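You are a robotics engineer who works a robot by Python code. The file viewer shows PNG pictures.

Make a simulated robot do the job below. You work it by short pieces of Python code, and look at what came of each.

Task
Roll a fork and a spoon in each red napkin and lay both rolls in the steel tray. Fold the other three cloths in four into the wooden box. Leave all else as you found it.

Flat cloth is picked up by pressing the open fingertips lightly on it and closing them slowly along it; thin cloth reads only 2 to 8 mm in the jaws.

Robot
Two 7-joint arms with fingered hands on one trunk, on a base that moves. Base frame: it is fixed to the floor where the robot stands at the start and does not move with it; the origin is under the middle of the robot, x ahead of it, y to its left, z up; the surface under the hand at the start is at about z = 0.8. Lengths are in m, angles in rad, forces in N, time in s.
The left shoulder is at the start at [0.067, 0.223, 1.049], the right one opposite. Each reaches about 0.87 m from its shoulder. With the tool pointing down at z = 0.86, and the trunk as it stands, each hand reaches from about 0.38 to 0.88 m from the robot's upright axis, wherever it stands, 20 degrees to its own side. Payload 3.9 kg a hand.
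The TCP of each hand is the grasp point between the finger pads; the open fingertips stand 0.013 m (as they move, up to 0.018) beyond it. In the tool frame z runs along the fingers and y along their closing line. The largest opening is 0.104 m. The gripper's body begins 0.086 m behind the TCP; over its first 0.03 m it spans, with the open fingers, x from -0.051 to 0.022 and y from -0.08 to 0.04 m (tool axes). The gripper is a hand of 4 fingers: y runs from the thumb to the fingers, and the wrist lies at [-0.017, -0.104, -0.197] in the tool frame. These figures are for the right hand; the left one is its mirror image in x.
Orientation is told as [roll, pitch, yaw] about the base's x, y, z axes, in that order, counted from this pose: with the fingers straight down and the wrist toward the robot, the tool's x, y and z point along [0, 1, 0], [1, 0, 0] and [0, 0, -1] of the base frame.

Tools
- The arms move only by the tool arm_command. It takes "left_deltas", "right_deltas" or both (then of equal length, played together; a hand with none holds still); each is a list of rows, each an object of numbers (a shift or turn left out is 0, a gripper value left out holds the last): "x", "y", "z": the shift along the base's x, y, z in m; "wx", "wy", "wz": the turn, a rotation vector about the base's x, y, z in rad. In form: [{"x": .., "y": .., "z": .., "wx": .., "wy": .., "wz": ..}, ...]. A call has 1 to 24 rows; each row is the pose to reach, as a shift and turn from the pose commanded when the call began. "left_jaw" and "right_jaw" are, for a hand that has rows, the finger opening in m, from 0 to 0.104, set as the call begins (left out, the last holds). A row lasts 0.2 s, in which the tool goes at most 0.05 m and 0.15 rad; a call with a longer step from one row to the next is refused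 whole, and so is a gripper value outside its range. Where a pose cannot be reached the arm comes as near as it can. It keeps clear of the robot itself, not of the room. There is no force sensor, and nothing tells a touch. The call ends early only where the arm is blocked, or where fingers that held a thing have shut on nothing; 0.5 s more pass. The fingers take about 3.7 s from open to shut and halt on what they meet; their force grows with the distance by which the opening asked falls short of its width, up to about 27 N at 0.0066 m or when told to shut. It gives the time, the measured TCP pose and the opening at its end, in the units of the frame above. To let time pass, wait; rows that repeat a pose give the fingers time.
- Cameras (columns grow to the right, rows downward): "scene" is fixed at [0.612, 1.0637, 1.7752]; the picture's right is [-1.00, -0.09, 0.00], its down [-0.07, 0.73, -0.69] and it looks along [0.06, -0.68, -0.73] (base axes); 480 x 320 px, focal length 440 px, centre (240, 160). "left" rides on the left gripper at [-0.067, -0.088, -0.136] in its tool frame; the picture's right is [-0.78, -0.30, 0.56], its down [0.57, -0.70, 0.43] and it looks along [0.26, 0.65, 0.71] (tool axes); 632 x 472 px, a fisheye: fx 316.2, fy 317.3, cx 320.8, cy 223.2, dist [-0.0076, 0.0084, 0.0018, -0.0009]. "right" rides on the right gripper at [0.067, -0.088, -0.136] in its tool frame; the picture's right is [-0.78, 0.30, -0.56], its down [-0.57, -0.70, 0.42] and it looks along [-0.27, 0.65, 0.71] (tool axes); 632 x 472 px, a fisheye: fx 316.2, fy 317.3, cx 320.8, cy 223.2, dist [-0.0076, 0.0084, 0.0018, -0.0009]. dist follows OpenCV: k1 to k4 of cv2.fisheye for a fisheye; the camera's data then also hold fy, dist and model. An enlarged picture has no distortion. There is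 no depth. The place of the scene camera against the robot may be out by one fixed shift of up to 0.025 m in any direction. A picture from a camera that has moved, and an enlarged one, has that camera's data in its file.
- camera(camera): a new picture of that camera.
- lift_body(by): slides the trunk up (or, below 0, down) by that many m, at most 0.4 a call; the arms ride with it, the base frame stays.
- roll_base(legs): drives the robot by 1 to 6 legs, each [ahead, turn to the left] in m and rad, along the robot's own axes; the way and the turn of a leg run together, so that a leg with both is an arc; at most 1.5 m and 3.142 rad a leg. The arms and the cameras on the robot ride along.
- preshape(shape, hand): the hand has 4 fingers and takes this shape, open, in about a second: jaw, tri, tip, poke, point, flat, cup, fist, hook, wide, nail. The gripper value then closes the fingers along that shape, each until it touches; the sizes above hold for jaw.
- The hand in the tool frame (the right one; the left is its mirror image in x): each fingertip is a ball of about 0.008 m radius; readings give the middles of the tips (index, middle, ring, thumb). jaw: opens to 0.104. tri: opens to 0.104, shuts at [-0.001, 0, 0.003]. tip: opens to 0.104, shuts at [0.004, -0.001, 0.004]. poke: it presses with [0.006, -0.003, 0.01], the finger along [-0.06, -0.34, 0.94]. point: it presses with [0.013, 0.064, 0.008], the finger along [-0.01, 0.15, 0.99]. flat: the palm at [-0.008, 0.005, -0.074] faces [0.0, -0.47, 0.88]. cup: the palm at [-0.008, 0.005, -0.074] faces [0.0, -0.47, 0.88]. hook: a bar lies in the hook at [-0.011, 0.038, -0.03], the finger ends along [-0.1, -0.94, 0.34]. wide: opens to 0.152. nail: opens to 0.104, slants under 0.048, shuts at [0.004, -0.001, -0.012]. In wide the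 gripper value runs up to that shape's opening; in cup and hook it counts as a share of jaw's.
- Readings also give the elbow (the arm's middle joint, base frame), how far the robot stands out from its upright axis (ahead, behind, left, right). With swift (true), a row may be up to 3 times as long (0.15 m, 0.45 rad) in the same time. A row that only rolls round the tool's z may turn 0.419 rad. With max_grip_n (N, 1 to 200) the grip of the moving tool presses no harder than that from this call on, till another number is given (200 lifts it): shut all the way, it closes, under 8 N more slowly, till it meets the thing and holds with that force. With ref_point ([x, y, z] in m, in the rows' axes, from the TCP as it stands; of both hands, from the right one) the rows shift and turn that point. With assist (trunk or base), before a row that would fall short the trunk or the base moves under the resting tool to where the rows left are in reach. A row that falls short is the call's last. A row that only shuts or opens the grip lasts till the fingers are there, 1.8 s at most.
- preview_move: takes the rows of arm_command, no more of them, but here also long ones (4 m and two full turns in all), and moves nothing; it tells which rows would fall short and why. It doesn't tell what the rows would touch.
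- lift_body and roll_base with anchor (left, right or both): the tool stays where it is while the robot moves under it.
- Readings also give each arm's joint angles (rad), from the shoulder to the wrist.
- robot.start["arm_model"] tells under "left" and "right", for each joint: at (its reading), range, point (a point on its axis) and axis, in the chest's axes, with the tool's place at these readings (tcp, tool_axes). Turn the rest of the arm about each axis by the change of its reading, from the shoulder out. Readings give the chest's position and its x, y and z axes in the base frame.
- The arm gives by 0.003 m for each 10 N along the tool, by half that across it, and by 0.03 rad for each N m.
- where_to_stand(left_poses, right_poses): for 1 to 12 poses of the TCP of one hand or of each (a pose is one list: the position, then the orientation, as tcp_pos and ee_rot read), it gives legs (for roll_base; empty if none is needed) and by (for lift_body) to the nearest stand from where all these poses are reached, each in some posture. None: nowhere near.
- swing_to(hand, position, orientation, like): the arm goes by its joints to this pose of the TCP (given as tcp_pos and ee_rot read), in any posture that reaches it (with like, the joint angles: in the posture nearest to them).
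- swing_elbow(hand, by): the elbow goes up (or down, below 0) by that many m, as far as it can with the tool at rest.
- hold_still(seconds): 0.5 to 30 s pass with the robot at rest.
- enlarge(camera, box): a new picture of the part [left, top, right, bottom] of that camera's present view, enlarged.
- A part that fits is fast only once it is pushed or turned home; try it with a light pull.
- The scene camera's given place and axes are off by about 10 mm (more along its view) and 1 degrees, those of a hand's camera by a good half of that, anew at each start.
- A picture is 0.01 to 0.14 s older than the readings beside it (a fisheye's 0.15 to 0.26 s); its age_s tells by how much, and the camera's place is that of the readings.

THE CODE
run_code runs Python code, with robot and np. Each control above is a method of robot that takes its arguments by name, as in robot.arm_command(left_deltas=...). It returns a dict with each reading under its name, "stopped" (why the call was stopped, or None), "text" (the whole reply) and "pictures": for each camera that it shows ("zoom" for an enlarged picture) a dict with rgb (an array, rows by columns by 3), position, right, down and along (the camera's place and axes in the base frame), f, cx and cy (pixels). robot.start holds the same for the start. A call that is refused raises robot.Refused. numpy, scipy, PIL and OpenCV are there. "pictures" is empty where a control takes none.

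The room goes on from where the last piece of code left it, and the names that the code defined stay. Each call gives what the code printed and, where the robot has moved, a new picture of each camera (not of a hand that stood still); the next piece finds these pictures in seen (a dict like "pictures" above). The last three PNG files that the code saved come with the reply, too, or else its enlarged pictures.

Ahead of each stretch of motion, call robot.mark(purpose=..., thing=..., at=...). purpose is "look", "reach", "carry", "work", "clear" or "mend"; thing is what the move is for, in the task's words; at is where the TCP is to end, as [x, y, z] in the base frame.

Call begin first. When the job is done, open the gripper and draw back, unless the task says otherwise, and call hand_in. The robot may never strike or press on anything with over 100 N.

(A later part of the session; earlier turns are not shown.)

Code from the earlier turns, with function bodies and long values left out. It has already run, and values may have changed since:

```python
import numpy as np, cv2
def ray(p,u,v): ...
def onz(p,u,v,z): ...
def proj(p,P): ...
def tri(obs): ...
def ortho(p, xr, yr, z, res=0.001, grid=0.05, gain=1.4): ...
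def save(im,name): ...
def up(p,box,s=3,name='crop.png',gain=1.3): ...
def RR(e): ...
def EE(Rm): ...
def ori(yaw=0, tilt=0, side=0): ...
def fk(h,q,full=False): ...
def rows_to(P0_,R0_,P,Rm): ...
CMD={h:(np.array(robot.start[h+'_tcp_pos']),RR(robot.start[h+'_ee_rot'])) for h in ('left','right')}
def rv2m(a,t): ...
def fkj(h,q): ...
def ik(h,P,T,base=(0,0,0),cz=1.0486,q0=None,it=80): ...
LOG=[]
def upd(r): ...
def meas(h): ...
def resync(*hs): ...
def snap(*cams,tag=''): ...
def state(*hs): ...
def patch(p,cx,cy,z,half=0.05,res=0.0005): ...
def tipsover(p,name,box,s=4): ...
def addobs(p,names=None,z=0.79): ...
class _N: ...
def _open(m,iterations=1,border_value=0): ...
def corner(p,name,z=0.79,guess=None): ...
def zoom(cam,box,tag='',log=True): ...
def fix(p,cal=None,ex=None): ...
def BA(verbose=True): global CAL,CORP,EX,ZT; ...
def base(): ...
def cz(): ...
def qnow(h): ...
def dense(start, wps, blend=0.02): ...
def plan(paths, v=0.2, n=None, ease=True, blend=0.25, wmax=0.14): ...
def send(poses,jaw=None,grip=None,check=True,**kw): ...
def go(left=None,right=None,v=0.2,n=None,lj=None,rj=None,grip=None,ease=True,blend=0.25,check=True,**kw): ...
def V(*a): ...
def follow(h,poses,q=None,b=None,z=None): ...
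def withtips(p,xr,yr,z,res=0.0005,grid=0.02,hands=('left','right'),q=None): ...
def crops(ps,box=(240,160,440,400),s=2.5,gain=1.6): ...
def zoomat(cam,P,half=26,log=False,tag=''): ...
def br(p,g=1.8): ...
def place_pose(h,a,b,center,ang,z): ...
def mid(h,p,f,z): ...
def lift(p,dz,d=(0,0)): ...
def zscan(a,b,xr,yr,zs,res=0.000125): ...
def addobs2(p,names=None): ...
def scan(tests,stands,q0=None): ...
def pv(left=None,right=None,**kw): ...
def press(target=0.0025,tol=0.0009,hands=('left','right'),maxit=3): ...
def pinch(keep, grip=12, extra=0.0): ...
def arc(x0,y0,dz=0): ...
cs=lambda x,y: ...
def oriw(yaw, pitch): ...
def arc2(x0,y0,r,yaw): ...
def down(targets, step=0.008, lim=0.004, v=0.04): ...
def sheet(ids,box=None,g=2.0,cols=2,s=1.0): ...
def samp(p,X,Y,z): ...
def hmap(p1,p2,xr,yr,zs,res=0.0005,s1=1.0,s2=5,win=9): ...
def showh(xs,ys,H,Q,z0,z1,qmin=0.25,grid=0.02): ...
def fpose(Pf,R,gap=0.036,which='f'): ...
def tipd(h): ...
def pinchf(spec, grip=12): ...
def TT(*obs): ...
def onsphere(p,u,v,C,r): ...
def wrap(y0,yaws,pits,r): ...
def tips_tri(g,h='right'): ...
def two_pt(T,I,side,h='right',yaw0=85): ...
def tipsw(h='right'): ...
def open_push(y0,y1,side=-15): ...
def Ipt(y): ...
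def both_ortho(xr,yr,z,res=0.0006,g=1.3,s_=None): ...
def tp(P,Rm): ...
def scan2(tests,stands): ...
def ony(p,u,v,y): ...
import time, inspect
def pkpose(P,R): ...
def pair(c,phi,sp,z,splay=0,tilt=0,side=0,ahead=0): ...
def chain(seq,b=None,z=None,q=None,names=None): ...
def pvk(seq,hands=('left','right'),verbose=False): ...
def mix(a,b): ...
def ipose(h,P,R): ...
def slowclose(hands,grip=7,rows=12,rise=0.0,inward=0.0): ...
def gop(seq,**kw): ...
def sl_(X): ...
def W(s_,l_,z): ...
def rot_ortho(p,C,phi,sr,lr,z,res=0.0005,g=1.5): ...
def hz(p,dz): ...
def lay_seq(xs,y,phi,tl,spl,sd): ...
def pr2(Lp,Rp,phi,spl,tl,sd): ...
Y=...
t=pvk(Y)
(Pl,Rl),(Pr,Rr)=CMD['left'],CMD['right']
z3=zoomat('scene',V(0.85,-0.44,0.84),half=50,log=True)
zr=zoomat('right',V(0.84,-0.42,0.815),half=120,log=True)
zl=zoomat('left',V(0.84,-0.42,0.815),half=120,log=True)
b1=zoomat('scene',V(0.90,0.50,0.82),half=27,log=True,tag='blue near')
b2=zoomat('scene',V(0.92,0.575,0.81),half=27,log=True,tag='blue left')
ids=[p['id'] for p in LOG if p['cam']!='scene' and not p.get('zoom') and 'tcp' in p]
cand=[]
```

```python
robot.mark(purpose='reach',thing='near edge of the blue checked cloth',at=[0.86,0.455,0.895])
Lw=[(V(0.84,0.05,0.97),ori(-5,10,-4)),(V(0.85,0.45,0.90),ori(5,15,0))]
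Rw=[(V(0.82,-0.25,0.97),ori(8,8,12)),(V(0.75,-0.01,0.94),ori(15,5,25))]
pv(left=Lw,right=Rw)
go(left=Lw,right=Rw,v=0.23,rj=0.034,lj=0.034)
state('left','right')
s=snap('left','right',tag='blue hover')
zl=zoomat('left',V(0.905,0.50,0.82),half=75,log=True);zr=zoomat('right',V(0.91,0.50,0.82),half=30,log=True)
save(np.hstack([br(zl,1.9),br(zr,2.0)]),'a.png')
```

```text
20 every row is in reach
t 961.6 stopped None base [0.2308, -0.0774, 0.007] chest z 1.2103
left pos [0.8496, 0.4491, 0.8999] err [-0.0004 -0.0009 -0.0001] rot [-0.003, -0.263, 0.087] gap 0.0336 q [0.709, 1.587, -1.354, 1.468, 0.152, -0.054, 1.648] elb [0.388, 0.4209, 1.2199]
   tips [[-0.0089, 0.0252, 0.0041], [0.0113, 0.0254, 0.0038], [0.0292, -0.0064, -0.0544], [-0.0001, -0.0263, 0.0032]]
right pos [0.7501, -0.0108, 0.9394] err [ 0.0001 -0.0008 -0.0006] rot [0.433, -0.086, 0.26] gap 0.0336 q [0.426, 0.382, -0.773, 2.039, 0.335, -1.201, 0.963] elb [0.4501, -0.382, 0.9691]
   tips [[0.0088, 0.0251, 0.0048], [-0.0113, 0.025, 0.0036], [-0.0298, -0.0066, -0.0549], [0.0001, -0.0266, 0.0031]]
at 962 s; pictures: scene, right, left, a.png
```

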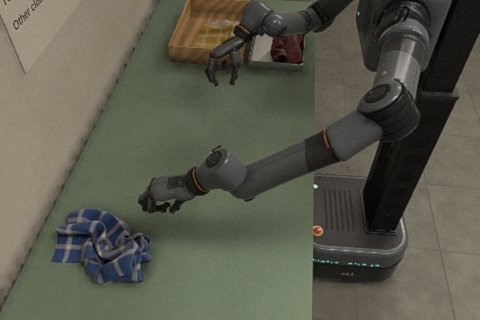

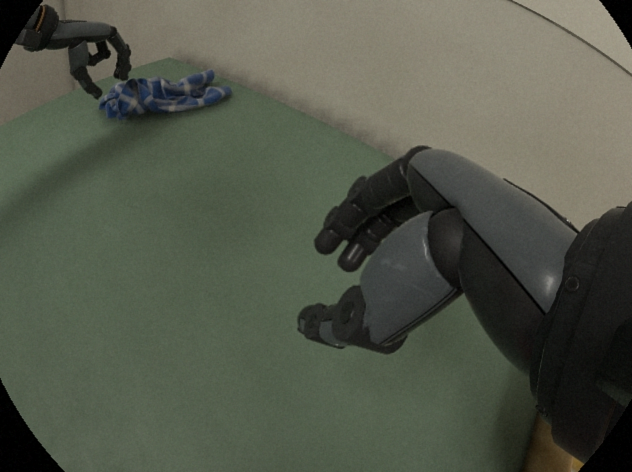

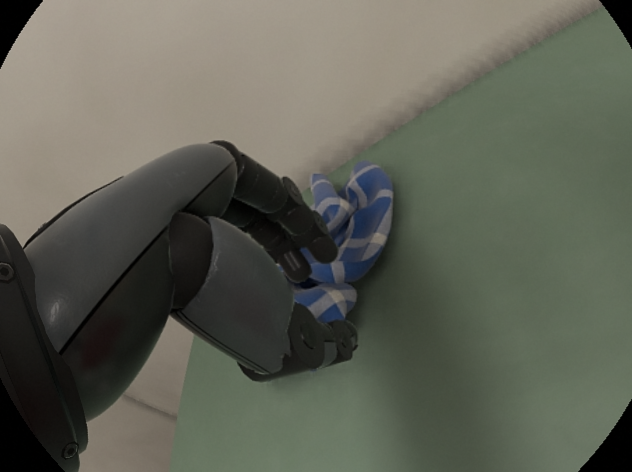

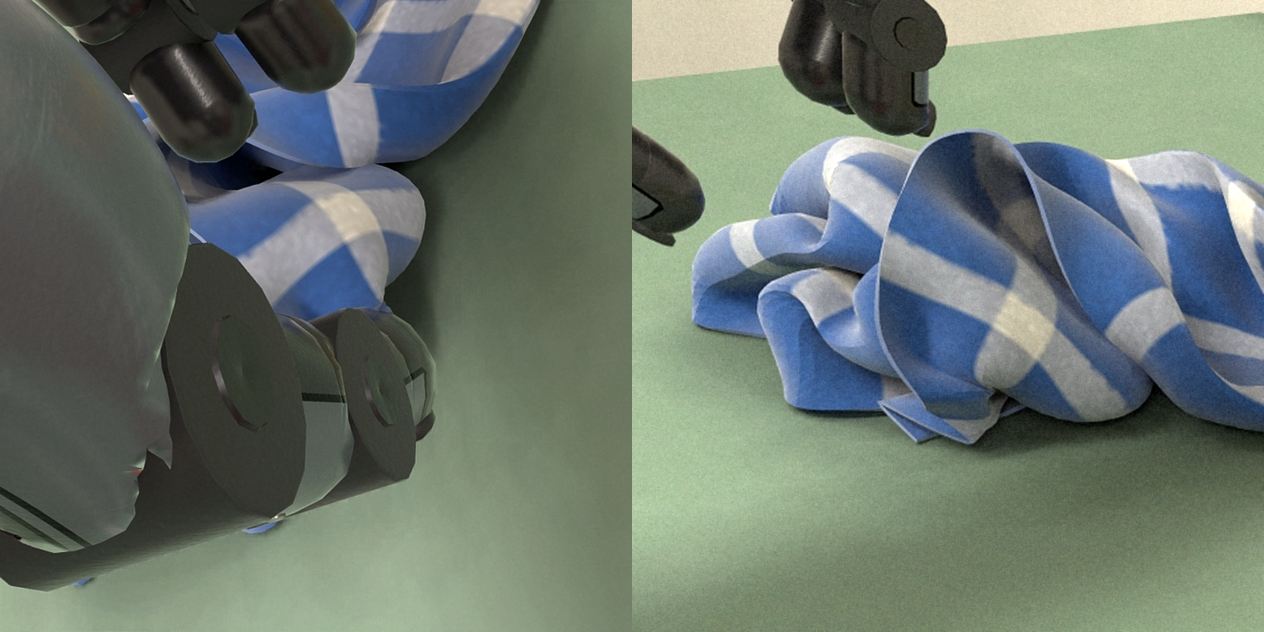

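```python
print('tip',TT((b1,645/2,255/2),(zr,338,443)))
# match the edge curve between the two views
E1=np.array([(265,215),(235,195),(190,183),(155,195),(143,215),(165,250),(215,268),(275,262),(340,232),(400,205),(460,192),(520,202),(570,228),(610,250),(645,255)])/2
E2=np.array([(520,385),(480,335),(440,280),(415,210),(390,150),(350,130),(305,138),(280,175),(255,235),(245,300),(255,360),(285,405),(338,443)])
def dens(E,n=12): return np.vstack([np.linspace(E[i],E[i+1],n,endpoint=False) for i in range(len(E)-1)]+[E[-1:]])
D2=dens(E2)
for u,v in E1[4:]:
    res=[(tri([(fix(b1),u,v),(fix(zr),a,b)]),a,b) for a,b in D2];er=np.array([r[0][1][0] for r in res])
    mins=[i for i in range(len(er)) if er[i]<0.0012 and er[i]<=er[max(0,i-1)] and er[i]<=er[min(len(er)-1,i+1)]]
    print((u*2,v*2),[(np.round(res[i][0][0],3).tolist(),int(res[i][1]),int(res[i][2])) for i in mins[:3]])
print('fold behind',TT((b1,465/2,205/2),(zr,240,268)),'lobe',TT((b1,660/2,610/2),(zr,128,300)))
```

```text
tip (array([0.8857, 0.4775, 0.807 ]), [0.0014, 0.0014])
(np.float64(143.0), np.float64(215.0)) [([0.94, 0.508, 0.855], 402, 180), ([0.937, 0.513, 0.865], 366, 138), ([0.936, 0.514, 0.865], 363, 136)]
(np.float64(165.0), np.float64(250.0)) [([0.94, 0.505, 0.842], 423, 233), ([0.932, 0.519, 0.865], 335, 132)]
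(np.float64(215.0), np.float64(268.0)) [([0.944, 0.486, 0.807], 516, 380), ([0.944, 0.487, 0.809], 510, 372), ([0.943, 0.487, 0.81], 506, 368)]
(np.float64(275.0), np.float64(262.0)) [([0.918, 0.517, 0.862], 292, 156)]
(np.float64(340.0), np.float64(232.0)) [([0.911, 0.511, 0.86], 280, 175)]
(np.float64(400.0), np.float64(205.0)) [([0.905, 0.505, 0.858], 271, 195)]
(np.float64(460.0), np.float64(192.0)) [([0.898, 0.5, 0.855], 261, 220)]
(np.float64(520.0), np.float64(202.0)) [([0.891, 0.497, 0.849], 251, 256)]
(np.float64(570.0), np.float64(228.0)) [([0.886, 0.496, 0.841], 245, 294)]
(np.float64(610.0), np.float64(250.0)) [([0.882, 0.493, 0.832], 250, 335), ([0.888, 0.478, 0.807], 338, 443)]
(np.float64(645.0), np.float64(255.0)) [([0.88, 0.488, 0.823], 267, 378), ([0.881, 0.486, 0.82], 275, 390), ([0.882, 0.483, 0.815], 293, 411)]
fold behind (array([0.8939, 0.4997, 0.8469]), [0.0054, 0.0054]) lobe (array([0.8716, 0.5406, 0.8229]), [0.006, 0.006])
at 962 s; pictures: none, as the robot has not moved
```

```python
G=V(0.897,0.497,0.838)
for yaw,tilt,side in ((90,0,-45),(80,0,-40),(70,5,-30),(100,0,-45),(90,0,-55),(60,10,-20)):
    Rg=ori(yaw,tilt,side);a=Rg[:,2]
    seq=[{'left':(G-0.05*a,Rg)},{'left':(G,Rg)},{'left':(V(0.88,0.45,0.98),ori(yaw*0.7,5,side*0.6))},{'left':(V(0.78,0.17,1.2),ori(0,15,-5))}]
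    print(yaw,tilt,side,np.round(a,2),pvk(seq,hands=('left',))[:170]);
    q,e,m,el=ik('left',G,Rg,base(),cz(),qnow('left'));print('   ',round(e,4),round(m,2),q.round(2),el.round(2))
```

```text
90 0 -45 [ 0.71 -0.   -0.71] every row is in reach
    0.0 0.84 [ 0.33  0.44  0.12  1.1  -0.35 -0.77  1.98] [0.42 0.27 0.97]
80 0 -40 [ 0.63 -0.11 -0.77] every row is in reach
    0.0 1.08 [ 0.29  0.68 -0.12  1.15  0.   -0.76  1.88] [0.41 0.32 1.  ]
70 5 -30 [ 0.5  -0.1  -0.86] every row is in reach
    0.0 1.13 [ 0.35  0.92 -0.45  1.16  0.22 -0.74  1.85] [0.41 0.36 1.05]
100 0 -45 [ 0.7   0.12 -0.71] every row is in reach
    0.0 0.77 [ 0.39  0.37  0.16  1.03 -0.54 -0.88  2.15] [0.44 0.25 0.98]
90 0 -55 [ 0.82 -0.   -0.57] every row is in reach
    0.0 0.63 [ 0.35  0.23  0.43  1.07 -0.6  -0.51  1.95] [0.43 0.22 0.96]
60 10 -20 [ 0.38 -0.03 -0.93] every row is in reach
    0.0 1.14 [ 0.45  1.06 -0.72  1.17  0.3  -0.71  1.8 ] [0.42 0.38 1.08]
at 962 s; pictures: scene
```

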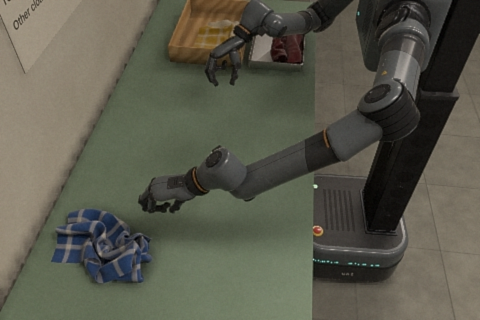

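```python
Rg=ori(100,0,-45);a=Rg[:,2];F=V(0.895,0.507,0.842)
robot.mark(purpose='reach',thing='standing edge of the blue checked cloth',at=[float(x) for x in fpose(F,Rg,0.034,'f')[0].round(3)])
go(left=[(V(0.855,0.47,0.895),ori(60,6,-25)),fpose(F-0.034*a,Rg,0.034,'f')],v=0.15)
state('left');print(tipsw('left'))
zl=zoomat('left',V(0.89,0.495,0.83),half=80,log=True);zs=zoomat('scene',V(0.885,0.50,0.84),half=27,log=True)
save(np.hstack([br(zl,1.9),cv2.resize(br(zs,1.9),(948,632),interpolation=cv2.INTER_CUBIC)]),'a.png')
```

```text
t 964.9 stopped None base [0.2308, -0.0774, 0.007] chest z 1.2098
left pos [0.8738, 0.4774, 0.8694] err [ 0.0009 -0.0003  0.0005] rot [-0.782, 0.002, 1.75] gap 0.0336 q [0.506, 1.201, -0.977, 1.433, 0.209, -1.098, 2.892] elb [0.419, 0.3919, 1.116]
   tips [[-0.0089, 0.0252, 0.0041], [0.0113, 0.0254, 0.0038], [0.0292, -0.0064, -0.0544], [-0.0001, -0.0263, 0.0032]]
{'index': array([0.8784, 0.5038, 0.8727]), 'middle': array([0.864 , 0.5014, 0.8587]), 'ring': array([0.8168, 0.4606, 0.8874]), 'thumb': array([0.8808, 0.4519, 0.8673])}
at 965 s; pictures: scene, left, a.png
```

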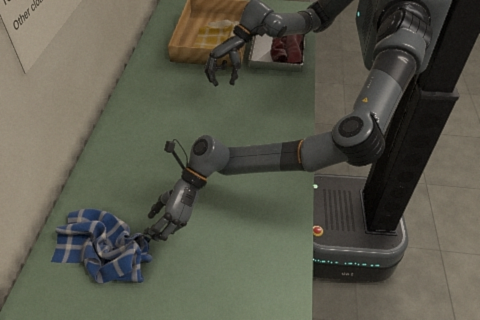

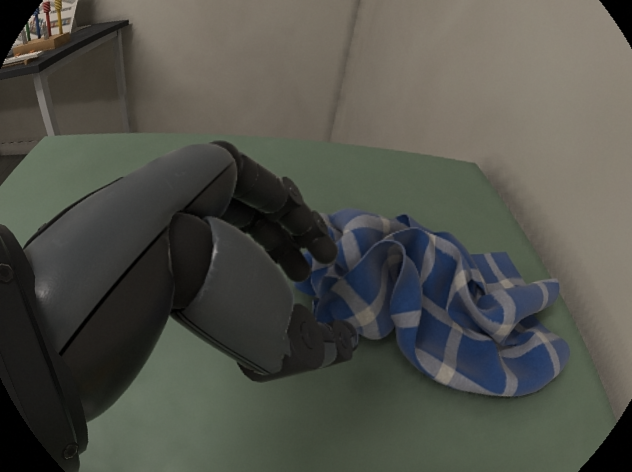

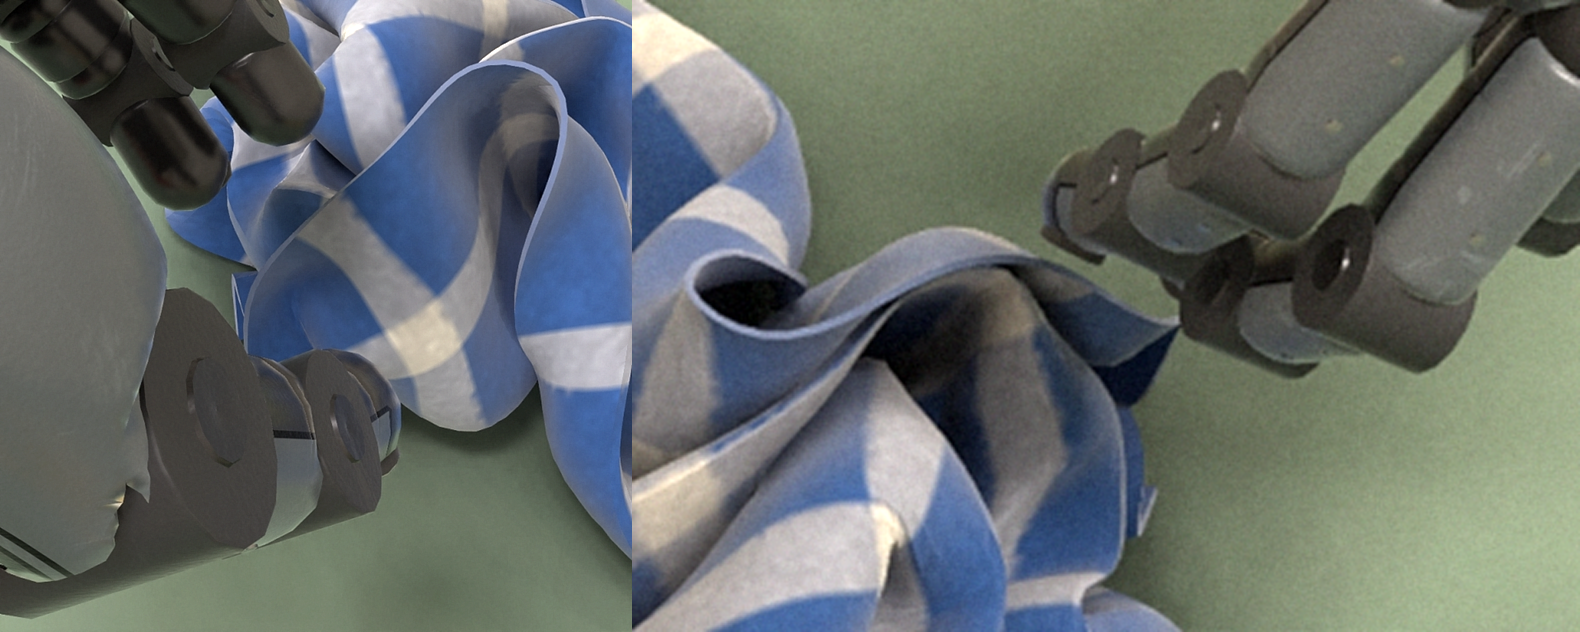

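```python
k=1.975
print(TT((zl,337,195),(zs,395/k,263/k)),TT((zl,298,232),(zs,440/k,279/k)))
for u,v in ((312,142),(255,268)):
    print([ (np.round(onz(fix(zl),u,v,z),3).tolist(),(proj(fix(zs),onz(fix(zl),u,v,z))*k).round().tolist()) for z in (0.845,0.835,0.825,0.815)])
F=V(0.896,0.506,0.841)
go(left=[fpose(F-0.012*a+V(0,0.003,0),Rg,0.034,'f'),fpose(F,Rg,0.034,'f')],v=0.05)
state('left');print(tipsw('left'))
zl=zoomat('left',V(0.895,0.495,0.83),half=80,log=True);zs=zoomat('scene',V(0.895,0.50,0.84),half=27,log=True)
save(np.hstack([br(zl,1.9),cv2.resize(br(zs,1.9),(948,632),interpolation=cv2.INTER_CUBIC)]),'a.png')
```

```text
(array([0.8928, 0.4993, 0.8526]), [0.0019, 0.0019]) (array([0.8875, 0.4968, 0.8455]), [0.0026, 0.0026])
[([0.891, 0.517, 0.845], [404.0, 405.0]), ([0.894, 0.524, 0.835], [379.0, 492.0]), ([0.897, 0.532, 0.825], [354.0, 578.0]), ([0.9, 0.54, 0.815], [329.0, 664.0])]
[([0.876, 0.49, 0.845], [549.0, 247.0]), ([0.879, 0.496, 0.835], [533.0, 323.0]), ([0.881, 0.502, 0.825], [517.0, 398.0]), ([0.883, 0.508, 0.815], [502.0, 474.0])]
t 966.4 stopped None base [0.2308, -0.0774, 0.007] chest z 1.2098
left pos [0.8981, 0.4808, 0.8437] err [ 0.0005 -0.0001 -0.0001] rot [-0.78, 0.0, 1.747] gap 0.0336 q [0.49, 1.009, -0.846, 1.215, 0.11, -1.038, 2.782] elb [0.4361, 0.364, 1.074]
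   tips [[-0.0089, 0.0252, 0.0041], [0.0113, 0.0254, 0.0038], [0.0292, -0.0064, -0.0544], [-0.0001, -0.0263, 0.0032]]
{'index': array([0.9028, 0.5072, 0.847 ]), 'middle': array([0.8884, 0.5049, 0.8331]), 'ring': array([0.8411, 0.4642, 0.8618]), 'thumb': array([0.905 , 0.4553, 0.8415])}
at 966 s; pictures: scene, left, a.png
```

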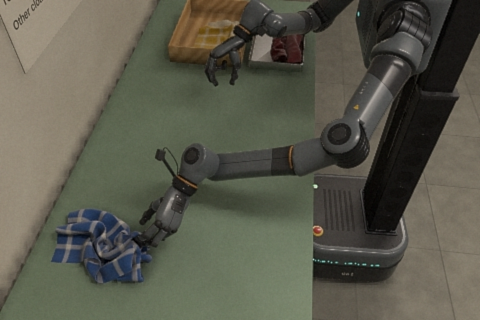

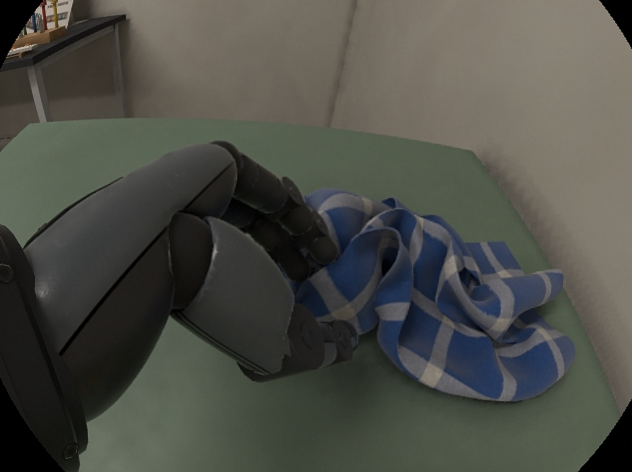

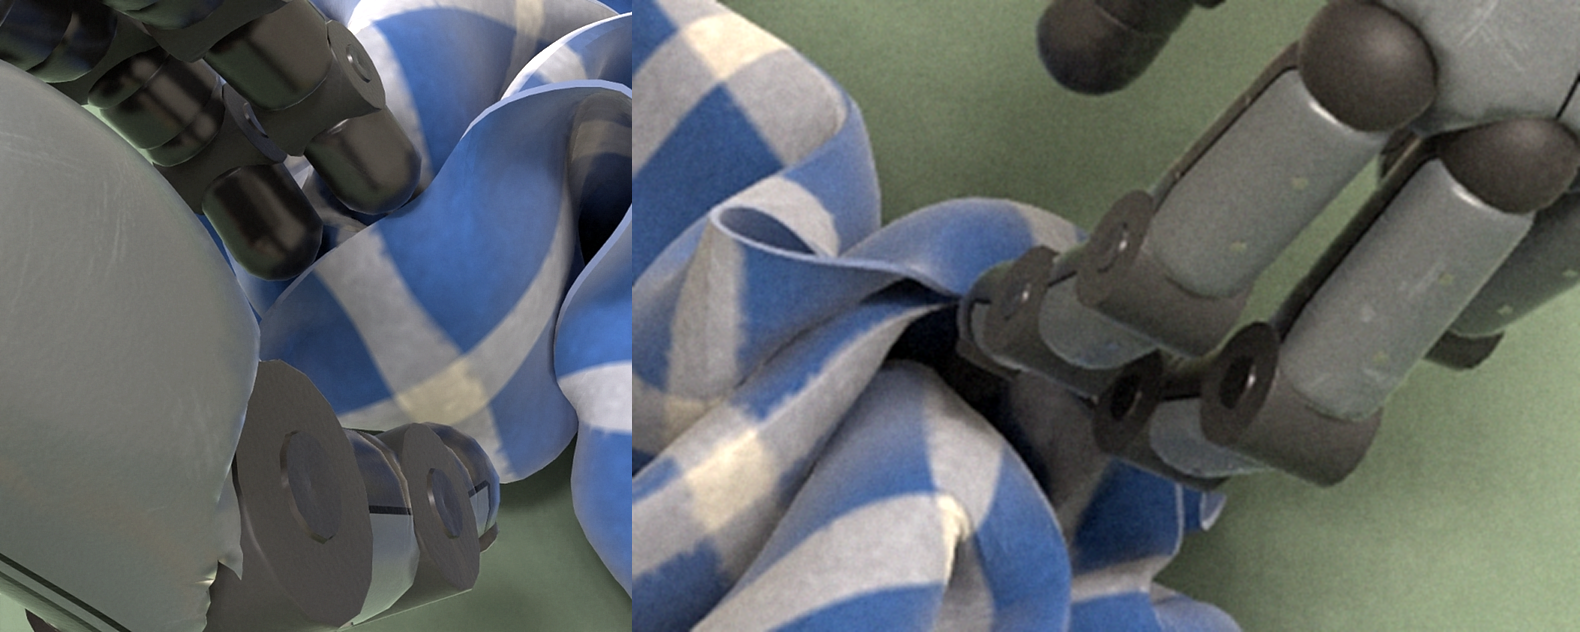

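```python
Rg=ori(95,0,-30);F=V(0.900,0.507,0.821)
go(left=[fpose(F,Rg,0.034,'f')],v=0.04,lj=0.042)
print(tipsw('left'));state('left')
zl0=zoomat('left',V(0.90,0.49,0.82),half=80,log=True)
pinchf({'left':('f',None)},grip=12)
zl=zoomat('left',V(0.90,0.495,0.82),half=80,log=True);zr=zoomat('right',V(0.90,0.495,0.82),half=24,log=True)
save(np.hstack([br(zl0,1.9),br(zl,1.9),br(zr,2.0)]),'a.png')
```

```text
{'index': array([0.9085, 0.5102, 0.826 ]), 'middle': array([0.8904, 0.51  , 0.8155]), 'ring': array([0.8489, 0.4703, 0.857 ]), 'thumb': array([0.9045, 0.4525, 0.8226])}
t 967.6 stopped None base [0.2308, -0.0775, 0.007] chest z 1.2098
left pos [0.9008, 0.4812, 0.8247] err [ 0.0006 -0.0007  0.0002] rot [-0.527, -0.001, 1.656] gap 0.0406 q [0.599, 0.977, -0.883, 1.105, 0.354, -1.056, 2.414] elb [0.4609, 0.3532, 1.0821]
   tips [[-0.0094, 0.0282, 0.004], [0.0115, 0.0296, 0.004], [0.0292, -0.0064, -0.0544], [-0.0001, -0.0289, 0.0024]]
left tips (np.float64(0.013), np.float64(0.0128)) pos [0.8995, 0.4999, 0.8244]
at 970 s; pictures: scene, left, a.png
```

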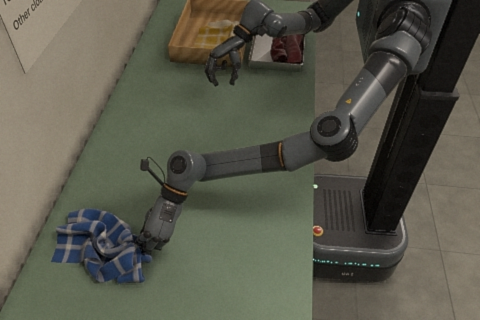

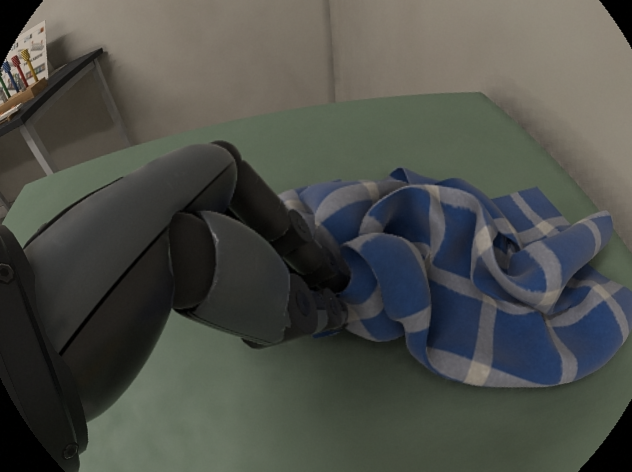

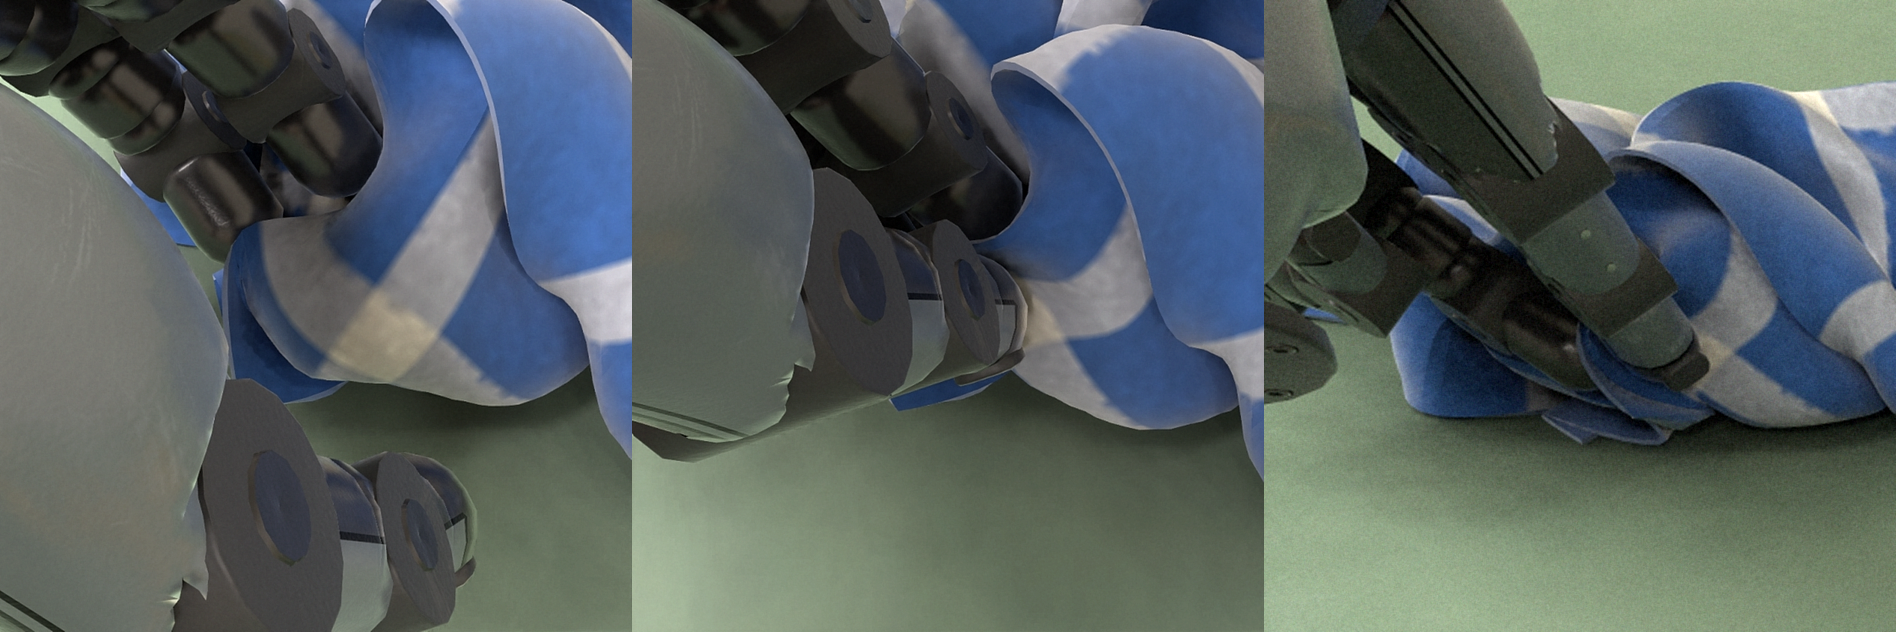

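```python
robot.mark(purpose='carry',thing='blue checked cloth, lifted by its edge toward the work area',at=[0.77,0.15,1.2])
P,R=CMD['left']
go(left=[(P+V(-0.012,-0.015,0.03),R),(P+V(-0.035,-0.04,0.07),ori(85,0,-28))],v=0.08,grip=14,lj=0)
print(tipd('left'))
zl=zoomat('left',meas('left')[0]-V(0,0,0.01),half=90,log=True);zr=zoomat('right',meas('left')[0]-V(0,0,0.03),half=40,log=True);zs=zoomat('scene',meas('left')[0]-V(-0.02,0,0.03),half=36,log=True)
save(np.hstack([br(zl,1.9),br(zr,2.0)]),'a.png');save(cv2.resize(br(zs,1.9),None,fx=2,fy=2,interpolation=cv2.INTER_CUBIC),'b.png')
```

```text
(np.float64(0.0141), np.float64(0.0122))
at 972 s; pictures: scene, left, a.png, b.png
```

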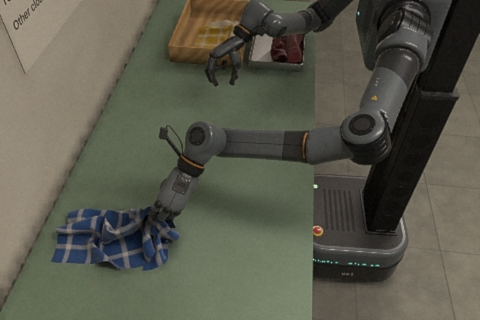

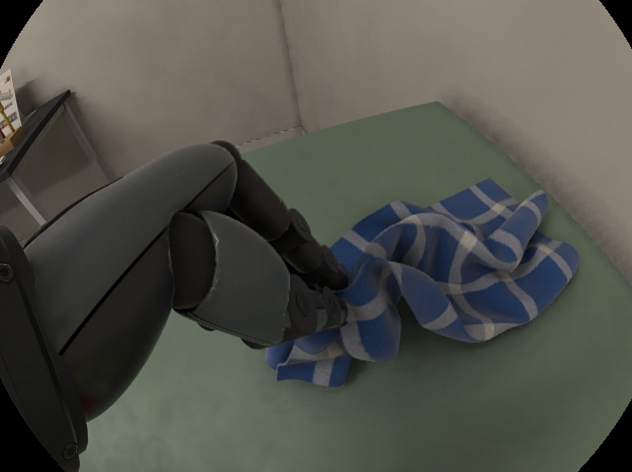

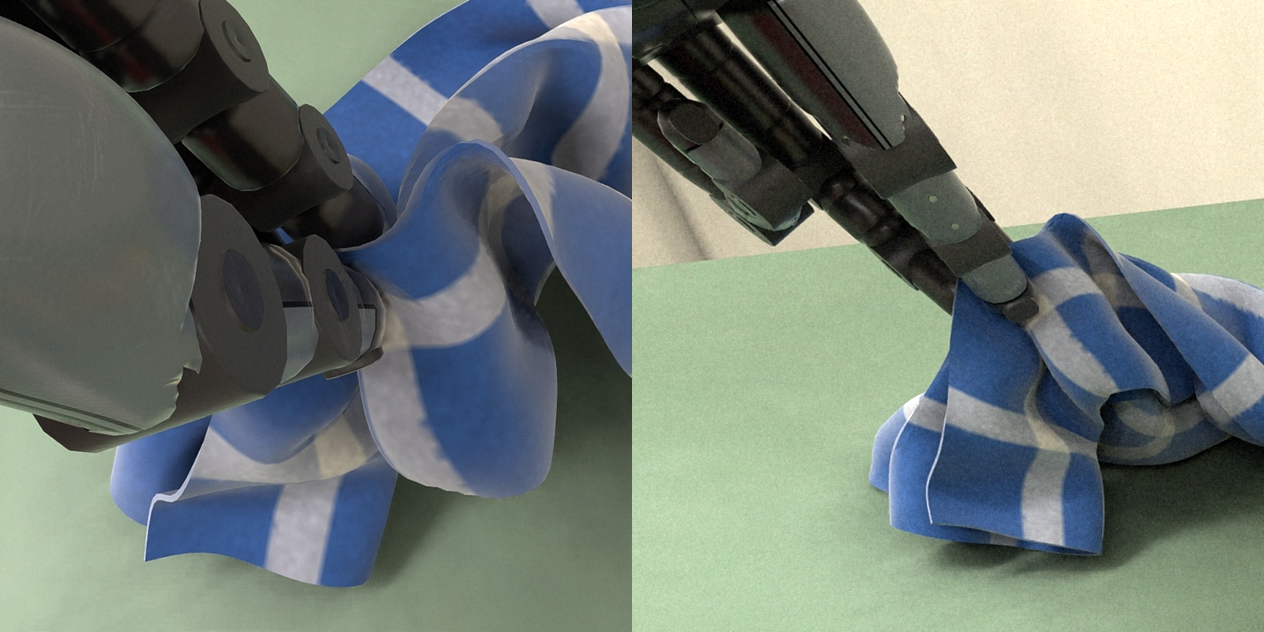

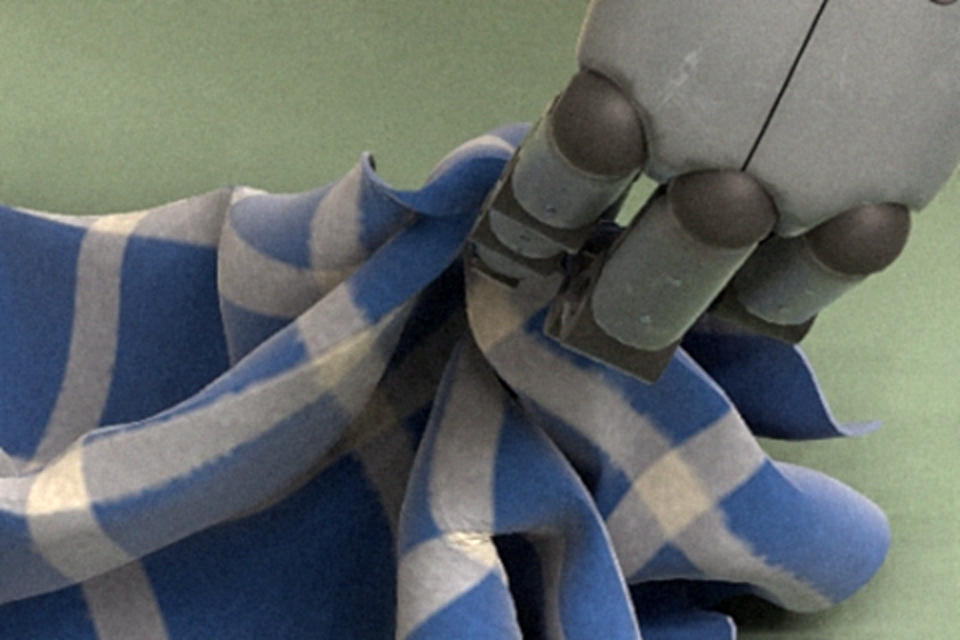

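```python
Lw=[(V(0.83,0.33,0.98),ori(55,3,-20)),(V(0.78,0.16,1.10),ori(20,8,-10)),(V(0.76,0.13,1.21),ori(0,12,-5))]
pv(left=Lw)
go(left=Lw[:2],v=0.15);print(tipd('left'))
if tipd('left')[0]>0.012: go(left=Lw[2:],v=0.1)
print(tipd('left'));state('left')
time.sleep(2.5)
s=snap('left','right','scene',tag='blue hang')
save(np.hstack([br(s['left'],1.6),br(s['right'],1.7)]),'a.png')
z3=zoomat('scene',V(0.78,0.15,1.02),half=135,log=True)
save(cv2.resize(br(z3,1.6),None,fx=2,fy=2,interpolation=cv2.INTER_CUBIC),'c.png')
```

```text
14 every row is in reach
(np.float64(0.0143), np.float64(0.0124))
(np.float64(0.0143), np.float64(0.0124))
t 977.0 stopped None base [0.2308, -0.0775, 0.007] chest z 1.2095
left pos [0.7599, 0.1295, 1.2103] err [-0.0001 -0.0005  0.0003] rot [-0.085, -0.211, 0.002] gap 0.0 q [0.913, 1.648, -0.463, 2.393, 1.26, -1.239, 1.15] elb [0.3918, 0.4141, 1.275]
   tips [[-0.0074, 0.0044, 0.0032], [0.011, 0.0025, 0.0053], [0.0295, -0.0046, -0.0642], [0.0001, -0.0099, 0.0043]]
at 980 s; pictures: scene, left, a.png, c.png
```

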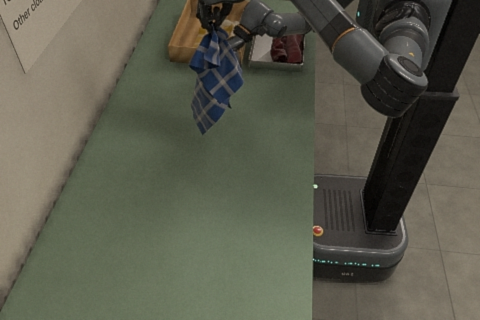

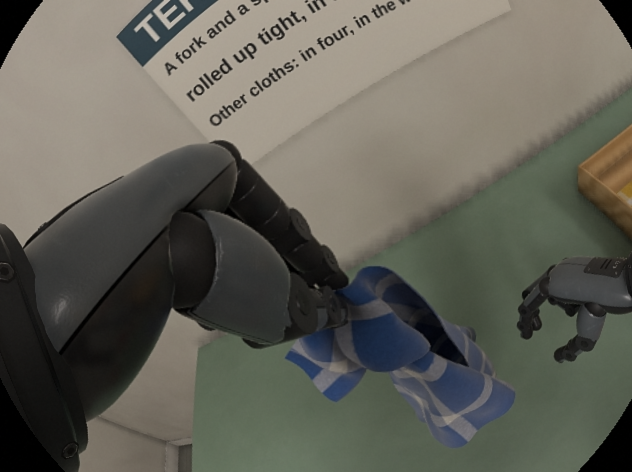

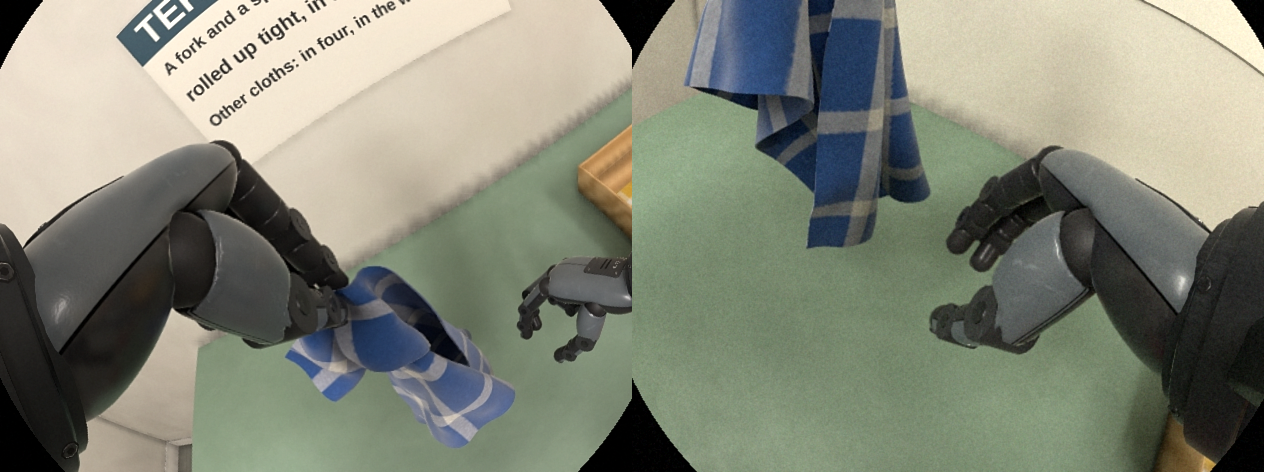

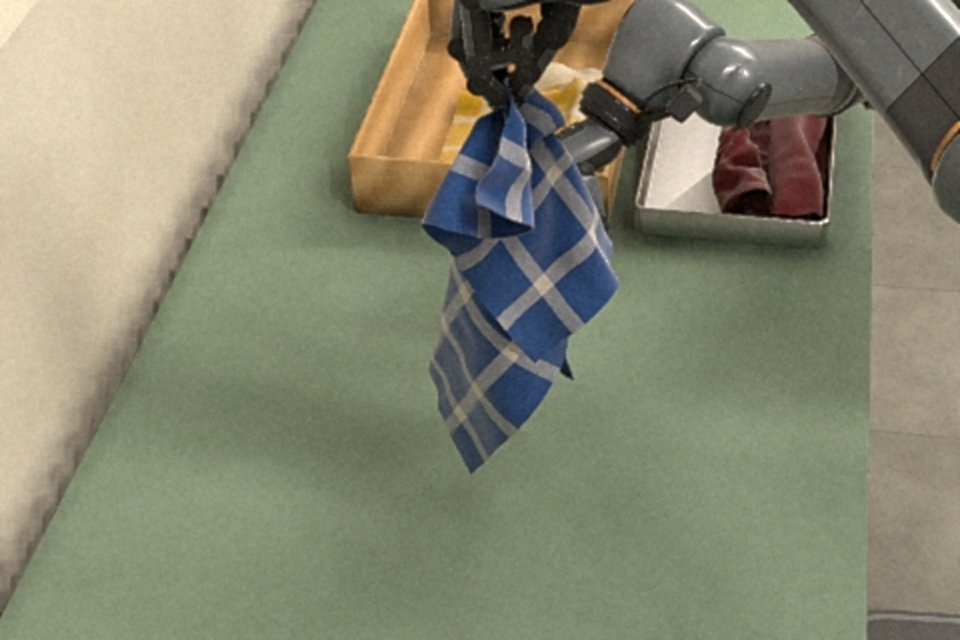

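```python
zr=zoom('right',[100,60,320,280],tag='bM');zl=zoom('left',[380,300,540,460],tag='bM');zs=zoom('scene',[180,60,260,140],tag='bM')
save(np.hstack([br(zr,2.0),br(zl,1.9)]),'a.png');save(cv2.resize(br(zs,1.9),None,fx=2,fy=2,interpolation=cv2.INTER_CUBIC),'b.png')
print('M',TT((s['right'],176,247),(z3,573/2,378/2)))
print('N',TT((s['right'],298,193),(z3,472/2,472/2)))
print('top-left',TT((s['right'],54,86),(z3,618/2,285/2)),TT((s['right'],176,97),(z3,535/2,363/2)),TT((s['right'],125,148),(z3,535/2,363/2)))
print('K',TT((s['left'],286,357),(z3,477/2,202/2)),TT((s['left'],336,401),(z3,533/2,228/2)))
```

```text
M (array([0.7192, 0.0869, 0.9178]), [0.0009, 0.0009])
N (array([0.8355, 0.0959, 0.852 ]), [0.0437, 0.0437])
top-left (array([0.6817, 0.1171, 1.0379]), [0.0013, 0.0013]) (array([0.7547, 0.1391, 0.9869]), [0.0158, 0.0158]) (array([0.7345, 0.1414, 0.9726]), [0.0086, 0.0086])
K (array([0.7712, 0.1937, 1.1576]), [0.0007, 0.0007]) (array([0.7366, 0.1775, 1.1278]), [0.0009, 0.0009])
at 981 s; pictures: a.png, b.png
```

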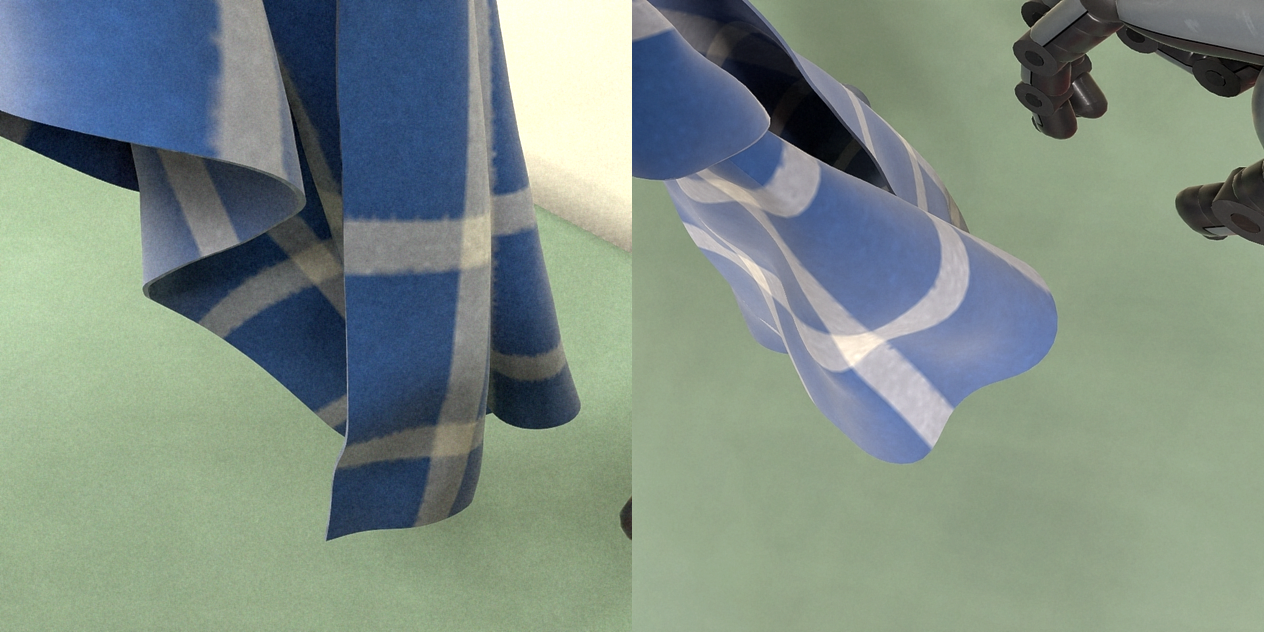

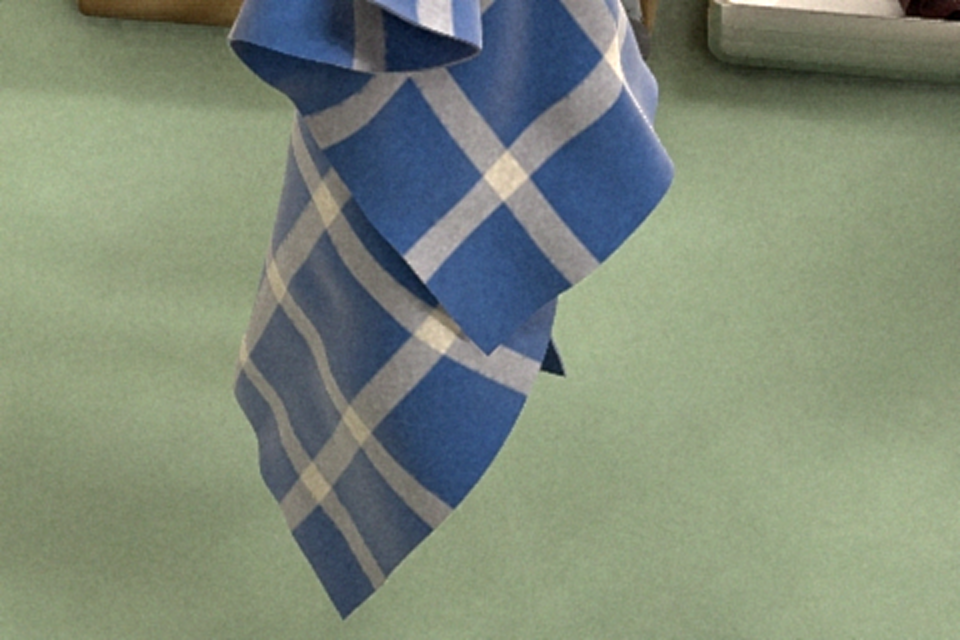

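```python
Mx=TT((zr,327,540),(zs,566/2,376/2));print(Mx)
for z in (0.912,0.918,0.924): print(z,[onz(fix(zr),u,v,z).round(3).tolist() for u,v in ((327,540),(370,531),(415,527),(447,517),(472,502))])
print('edge up',[ (onz(fix(zr),345,440,z).round(3).tolist(),(proj(fix(zl),onz(fix(zr),345,440,z))).round().tolist()) for z in (0.945,0.952,0.96)])
print('M in left',proj(fix(zl),Mx[0]).round())
print('stripe2',TT((zr,345,222),(zl,283,203)),TT((zr,345,275),(zl,300,212)),TT((zr,490,215),(zl,215,85)))
G=V(0.737,0.087,0.936)
for yaw,tilt,side in ((90,0,-80),(75,0,-80),(80,0,-70),(90,0,-60)):
    Rg=ori(yaw,tilt,side);a=Rg[:,2]
    seq=[{'right':(V(0.70,0.02,0.94),ori(50,0,-20))},{'right':(G-0.04*a,Rg)},{'right':(G,Rg)},{'right':(V(0.78,0.0,1.05),ori(60,0,-30))},{'right':(V(0.78,-0.03,1.2),ori(10,10,30))}]
    print(yaw,tilt,side,np.round(a,2),pvk(seq,hands=('right',))[:200]);
    q,e,m,el=ik('right',G,Rg,base(),cz(),qnow('right'));print('   ',round(e,4),round(m,2),q.round(2),el.round(2))
```

```text
(array([0.7212, 0.0799, 0.9168]), [0.001, 0.001])
0.912 [[0.724, 0.083, 0.912], [0.735, 0.076, 0.912], [0.745, 0.067, 0.912], [0.754, 0.063, 0.912], [0.765, 0.061, 0.912]]
0.918 [[0.722, 0.079, 0.918], [0.732, 0.073, 0.918], [0.742, 0.064, 0.918], [0.751, 0.059, 0.918], [0.761, 0.058, 0.918]]
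0.924 [[0.719, 0.075, 0.924], [0.729, 0.069, 0.924], [0.738, 0.06, 0.924], [0.747, 0.056, 0.924], [0.757, 0.054, 0.924]]
edge up [([0.737, 0.084, 0.945], [316.0, 277.0]), ([0.732, 0.078, 0.952], [334.0, 279.0]), ([0.727, 0.072, 0.96], [357.0, 281.0])]
M in left [362. 328.]
stripe2 (array([0.7446, 0.0803, 1.0099]), [0.002, 0.002]) (array([0.7417, 0.0772, 0.9997]), [0.003, 0.003]) (array([0.7969, 0.0789, 0.9977]), [0.0048, 0.0048])
90 0 -80 [ 0.98 -0.   -0.17] every row is in reach
    0.0 0.79 [ 0.69  0.38 -1.43  1.72 -0.8  -0.85  0.19] [ 0.5  -0.36  1.  ]
75 0 -80 [ 0.95 -0.25 -0.17] every row is in reach
    0.0 0.6 [ 0.68  0.2  -1.44  1.61 -0.79 -1.16  0.17] [ 0.5  -0.31  0.99]
80 0 -70 [ 0.93 -0.16 -0.34] every row is in reach
    0.0 0.69 [ 0.74  0.29 -1.43  1.74 -0.54 -1.1   0.15] [ 0.51 -0.33  1.  ]
90 0 -60 [ 0.87 -0.   -0.5 ] every row is in reach
    0.0 0.64 [ 0.8   0.42 -1.38  1.88 -0.24 -0.92  0.05] [ 0.53 -0.36  1.03]
at 981 s; pictures: scene
```

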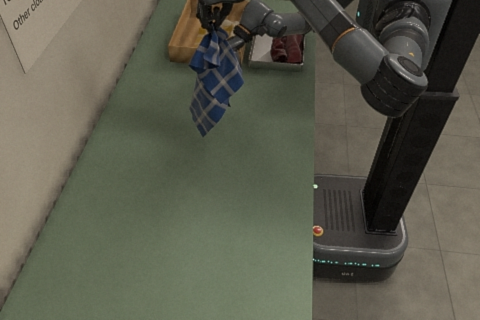

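```python
Rg=ori(68,0,-80);a=Rg[:,2];G=V(0.738,0.0715,0.935)
robot.mark(purpose='reach',thing='hanging corner of the blue checked cloth',at=[float(x) for x in G])
Rw=[(V(0.70,0.01,0.935),ori(45,2,-25)),(G-0.04*a+V(0,0.002,0),Rg)]
pv(right=Rw);go(right=Rw,v=0.15)
time.sleep(1.5)
state('right');print(tipsw('right'))
zr=zoomat('right',V(0.725,0.08,0.935),half=110,log=True);zs=zoomat('scene',V(0.725,0.08,0.93),half=30,log=True)
save(np.hstack([br(zr,2.0),cv2.resize(br(zs,1.9),(948,632),interpolation=cv2.INTER_CUBIC)]),'a.png')
```

```text
16 every row is in reach
t 984.7 stopped None base [0.2308, -0.0774, 0.007] chest z 1.2105
right pos [0.7023, 0.0881, 0.9418] err [ 0.0008 -0.0002 -0.0001] rot [-1.394, 0.002, 1.185] gap 0.0336 q [1.1, 0.126, -1.784, 1.646, -0.412, -1.593, 0.475] elb [0.5671, -0.264, 1.071]
   tips [[0.0088, 0.0251, 0.0048], [-0.0113, 0.025, 0.0036], [-0.0298, -0.0066, -0.0549], [0.0001, -0.0266, 0.0031]]
{'index': array([0.7147, 0.1101, 0.9322]), 'middle': array([0.7168, 0.1092, 0.9522]), 'ring': array([0.6546, 0.1004, 0.9808]), 'thumb': array([0.6951, 0.0623, 0.9412])}
at 986 s; pictures: scene, right, a.png
```

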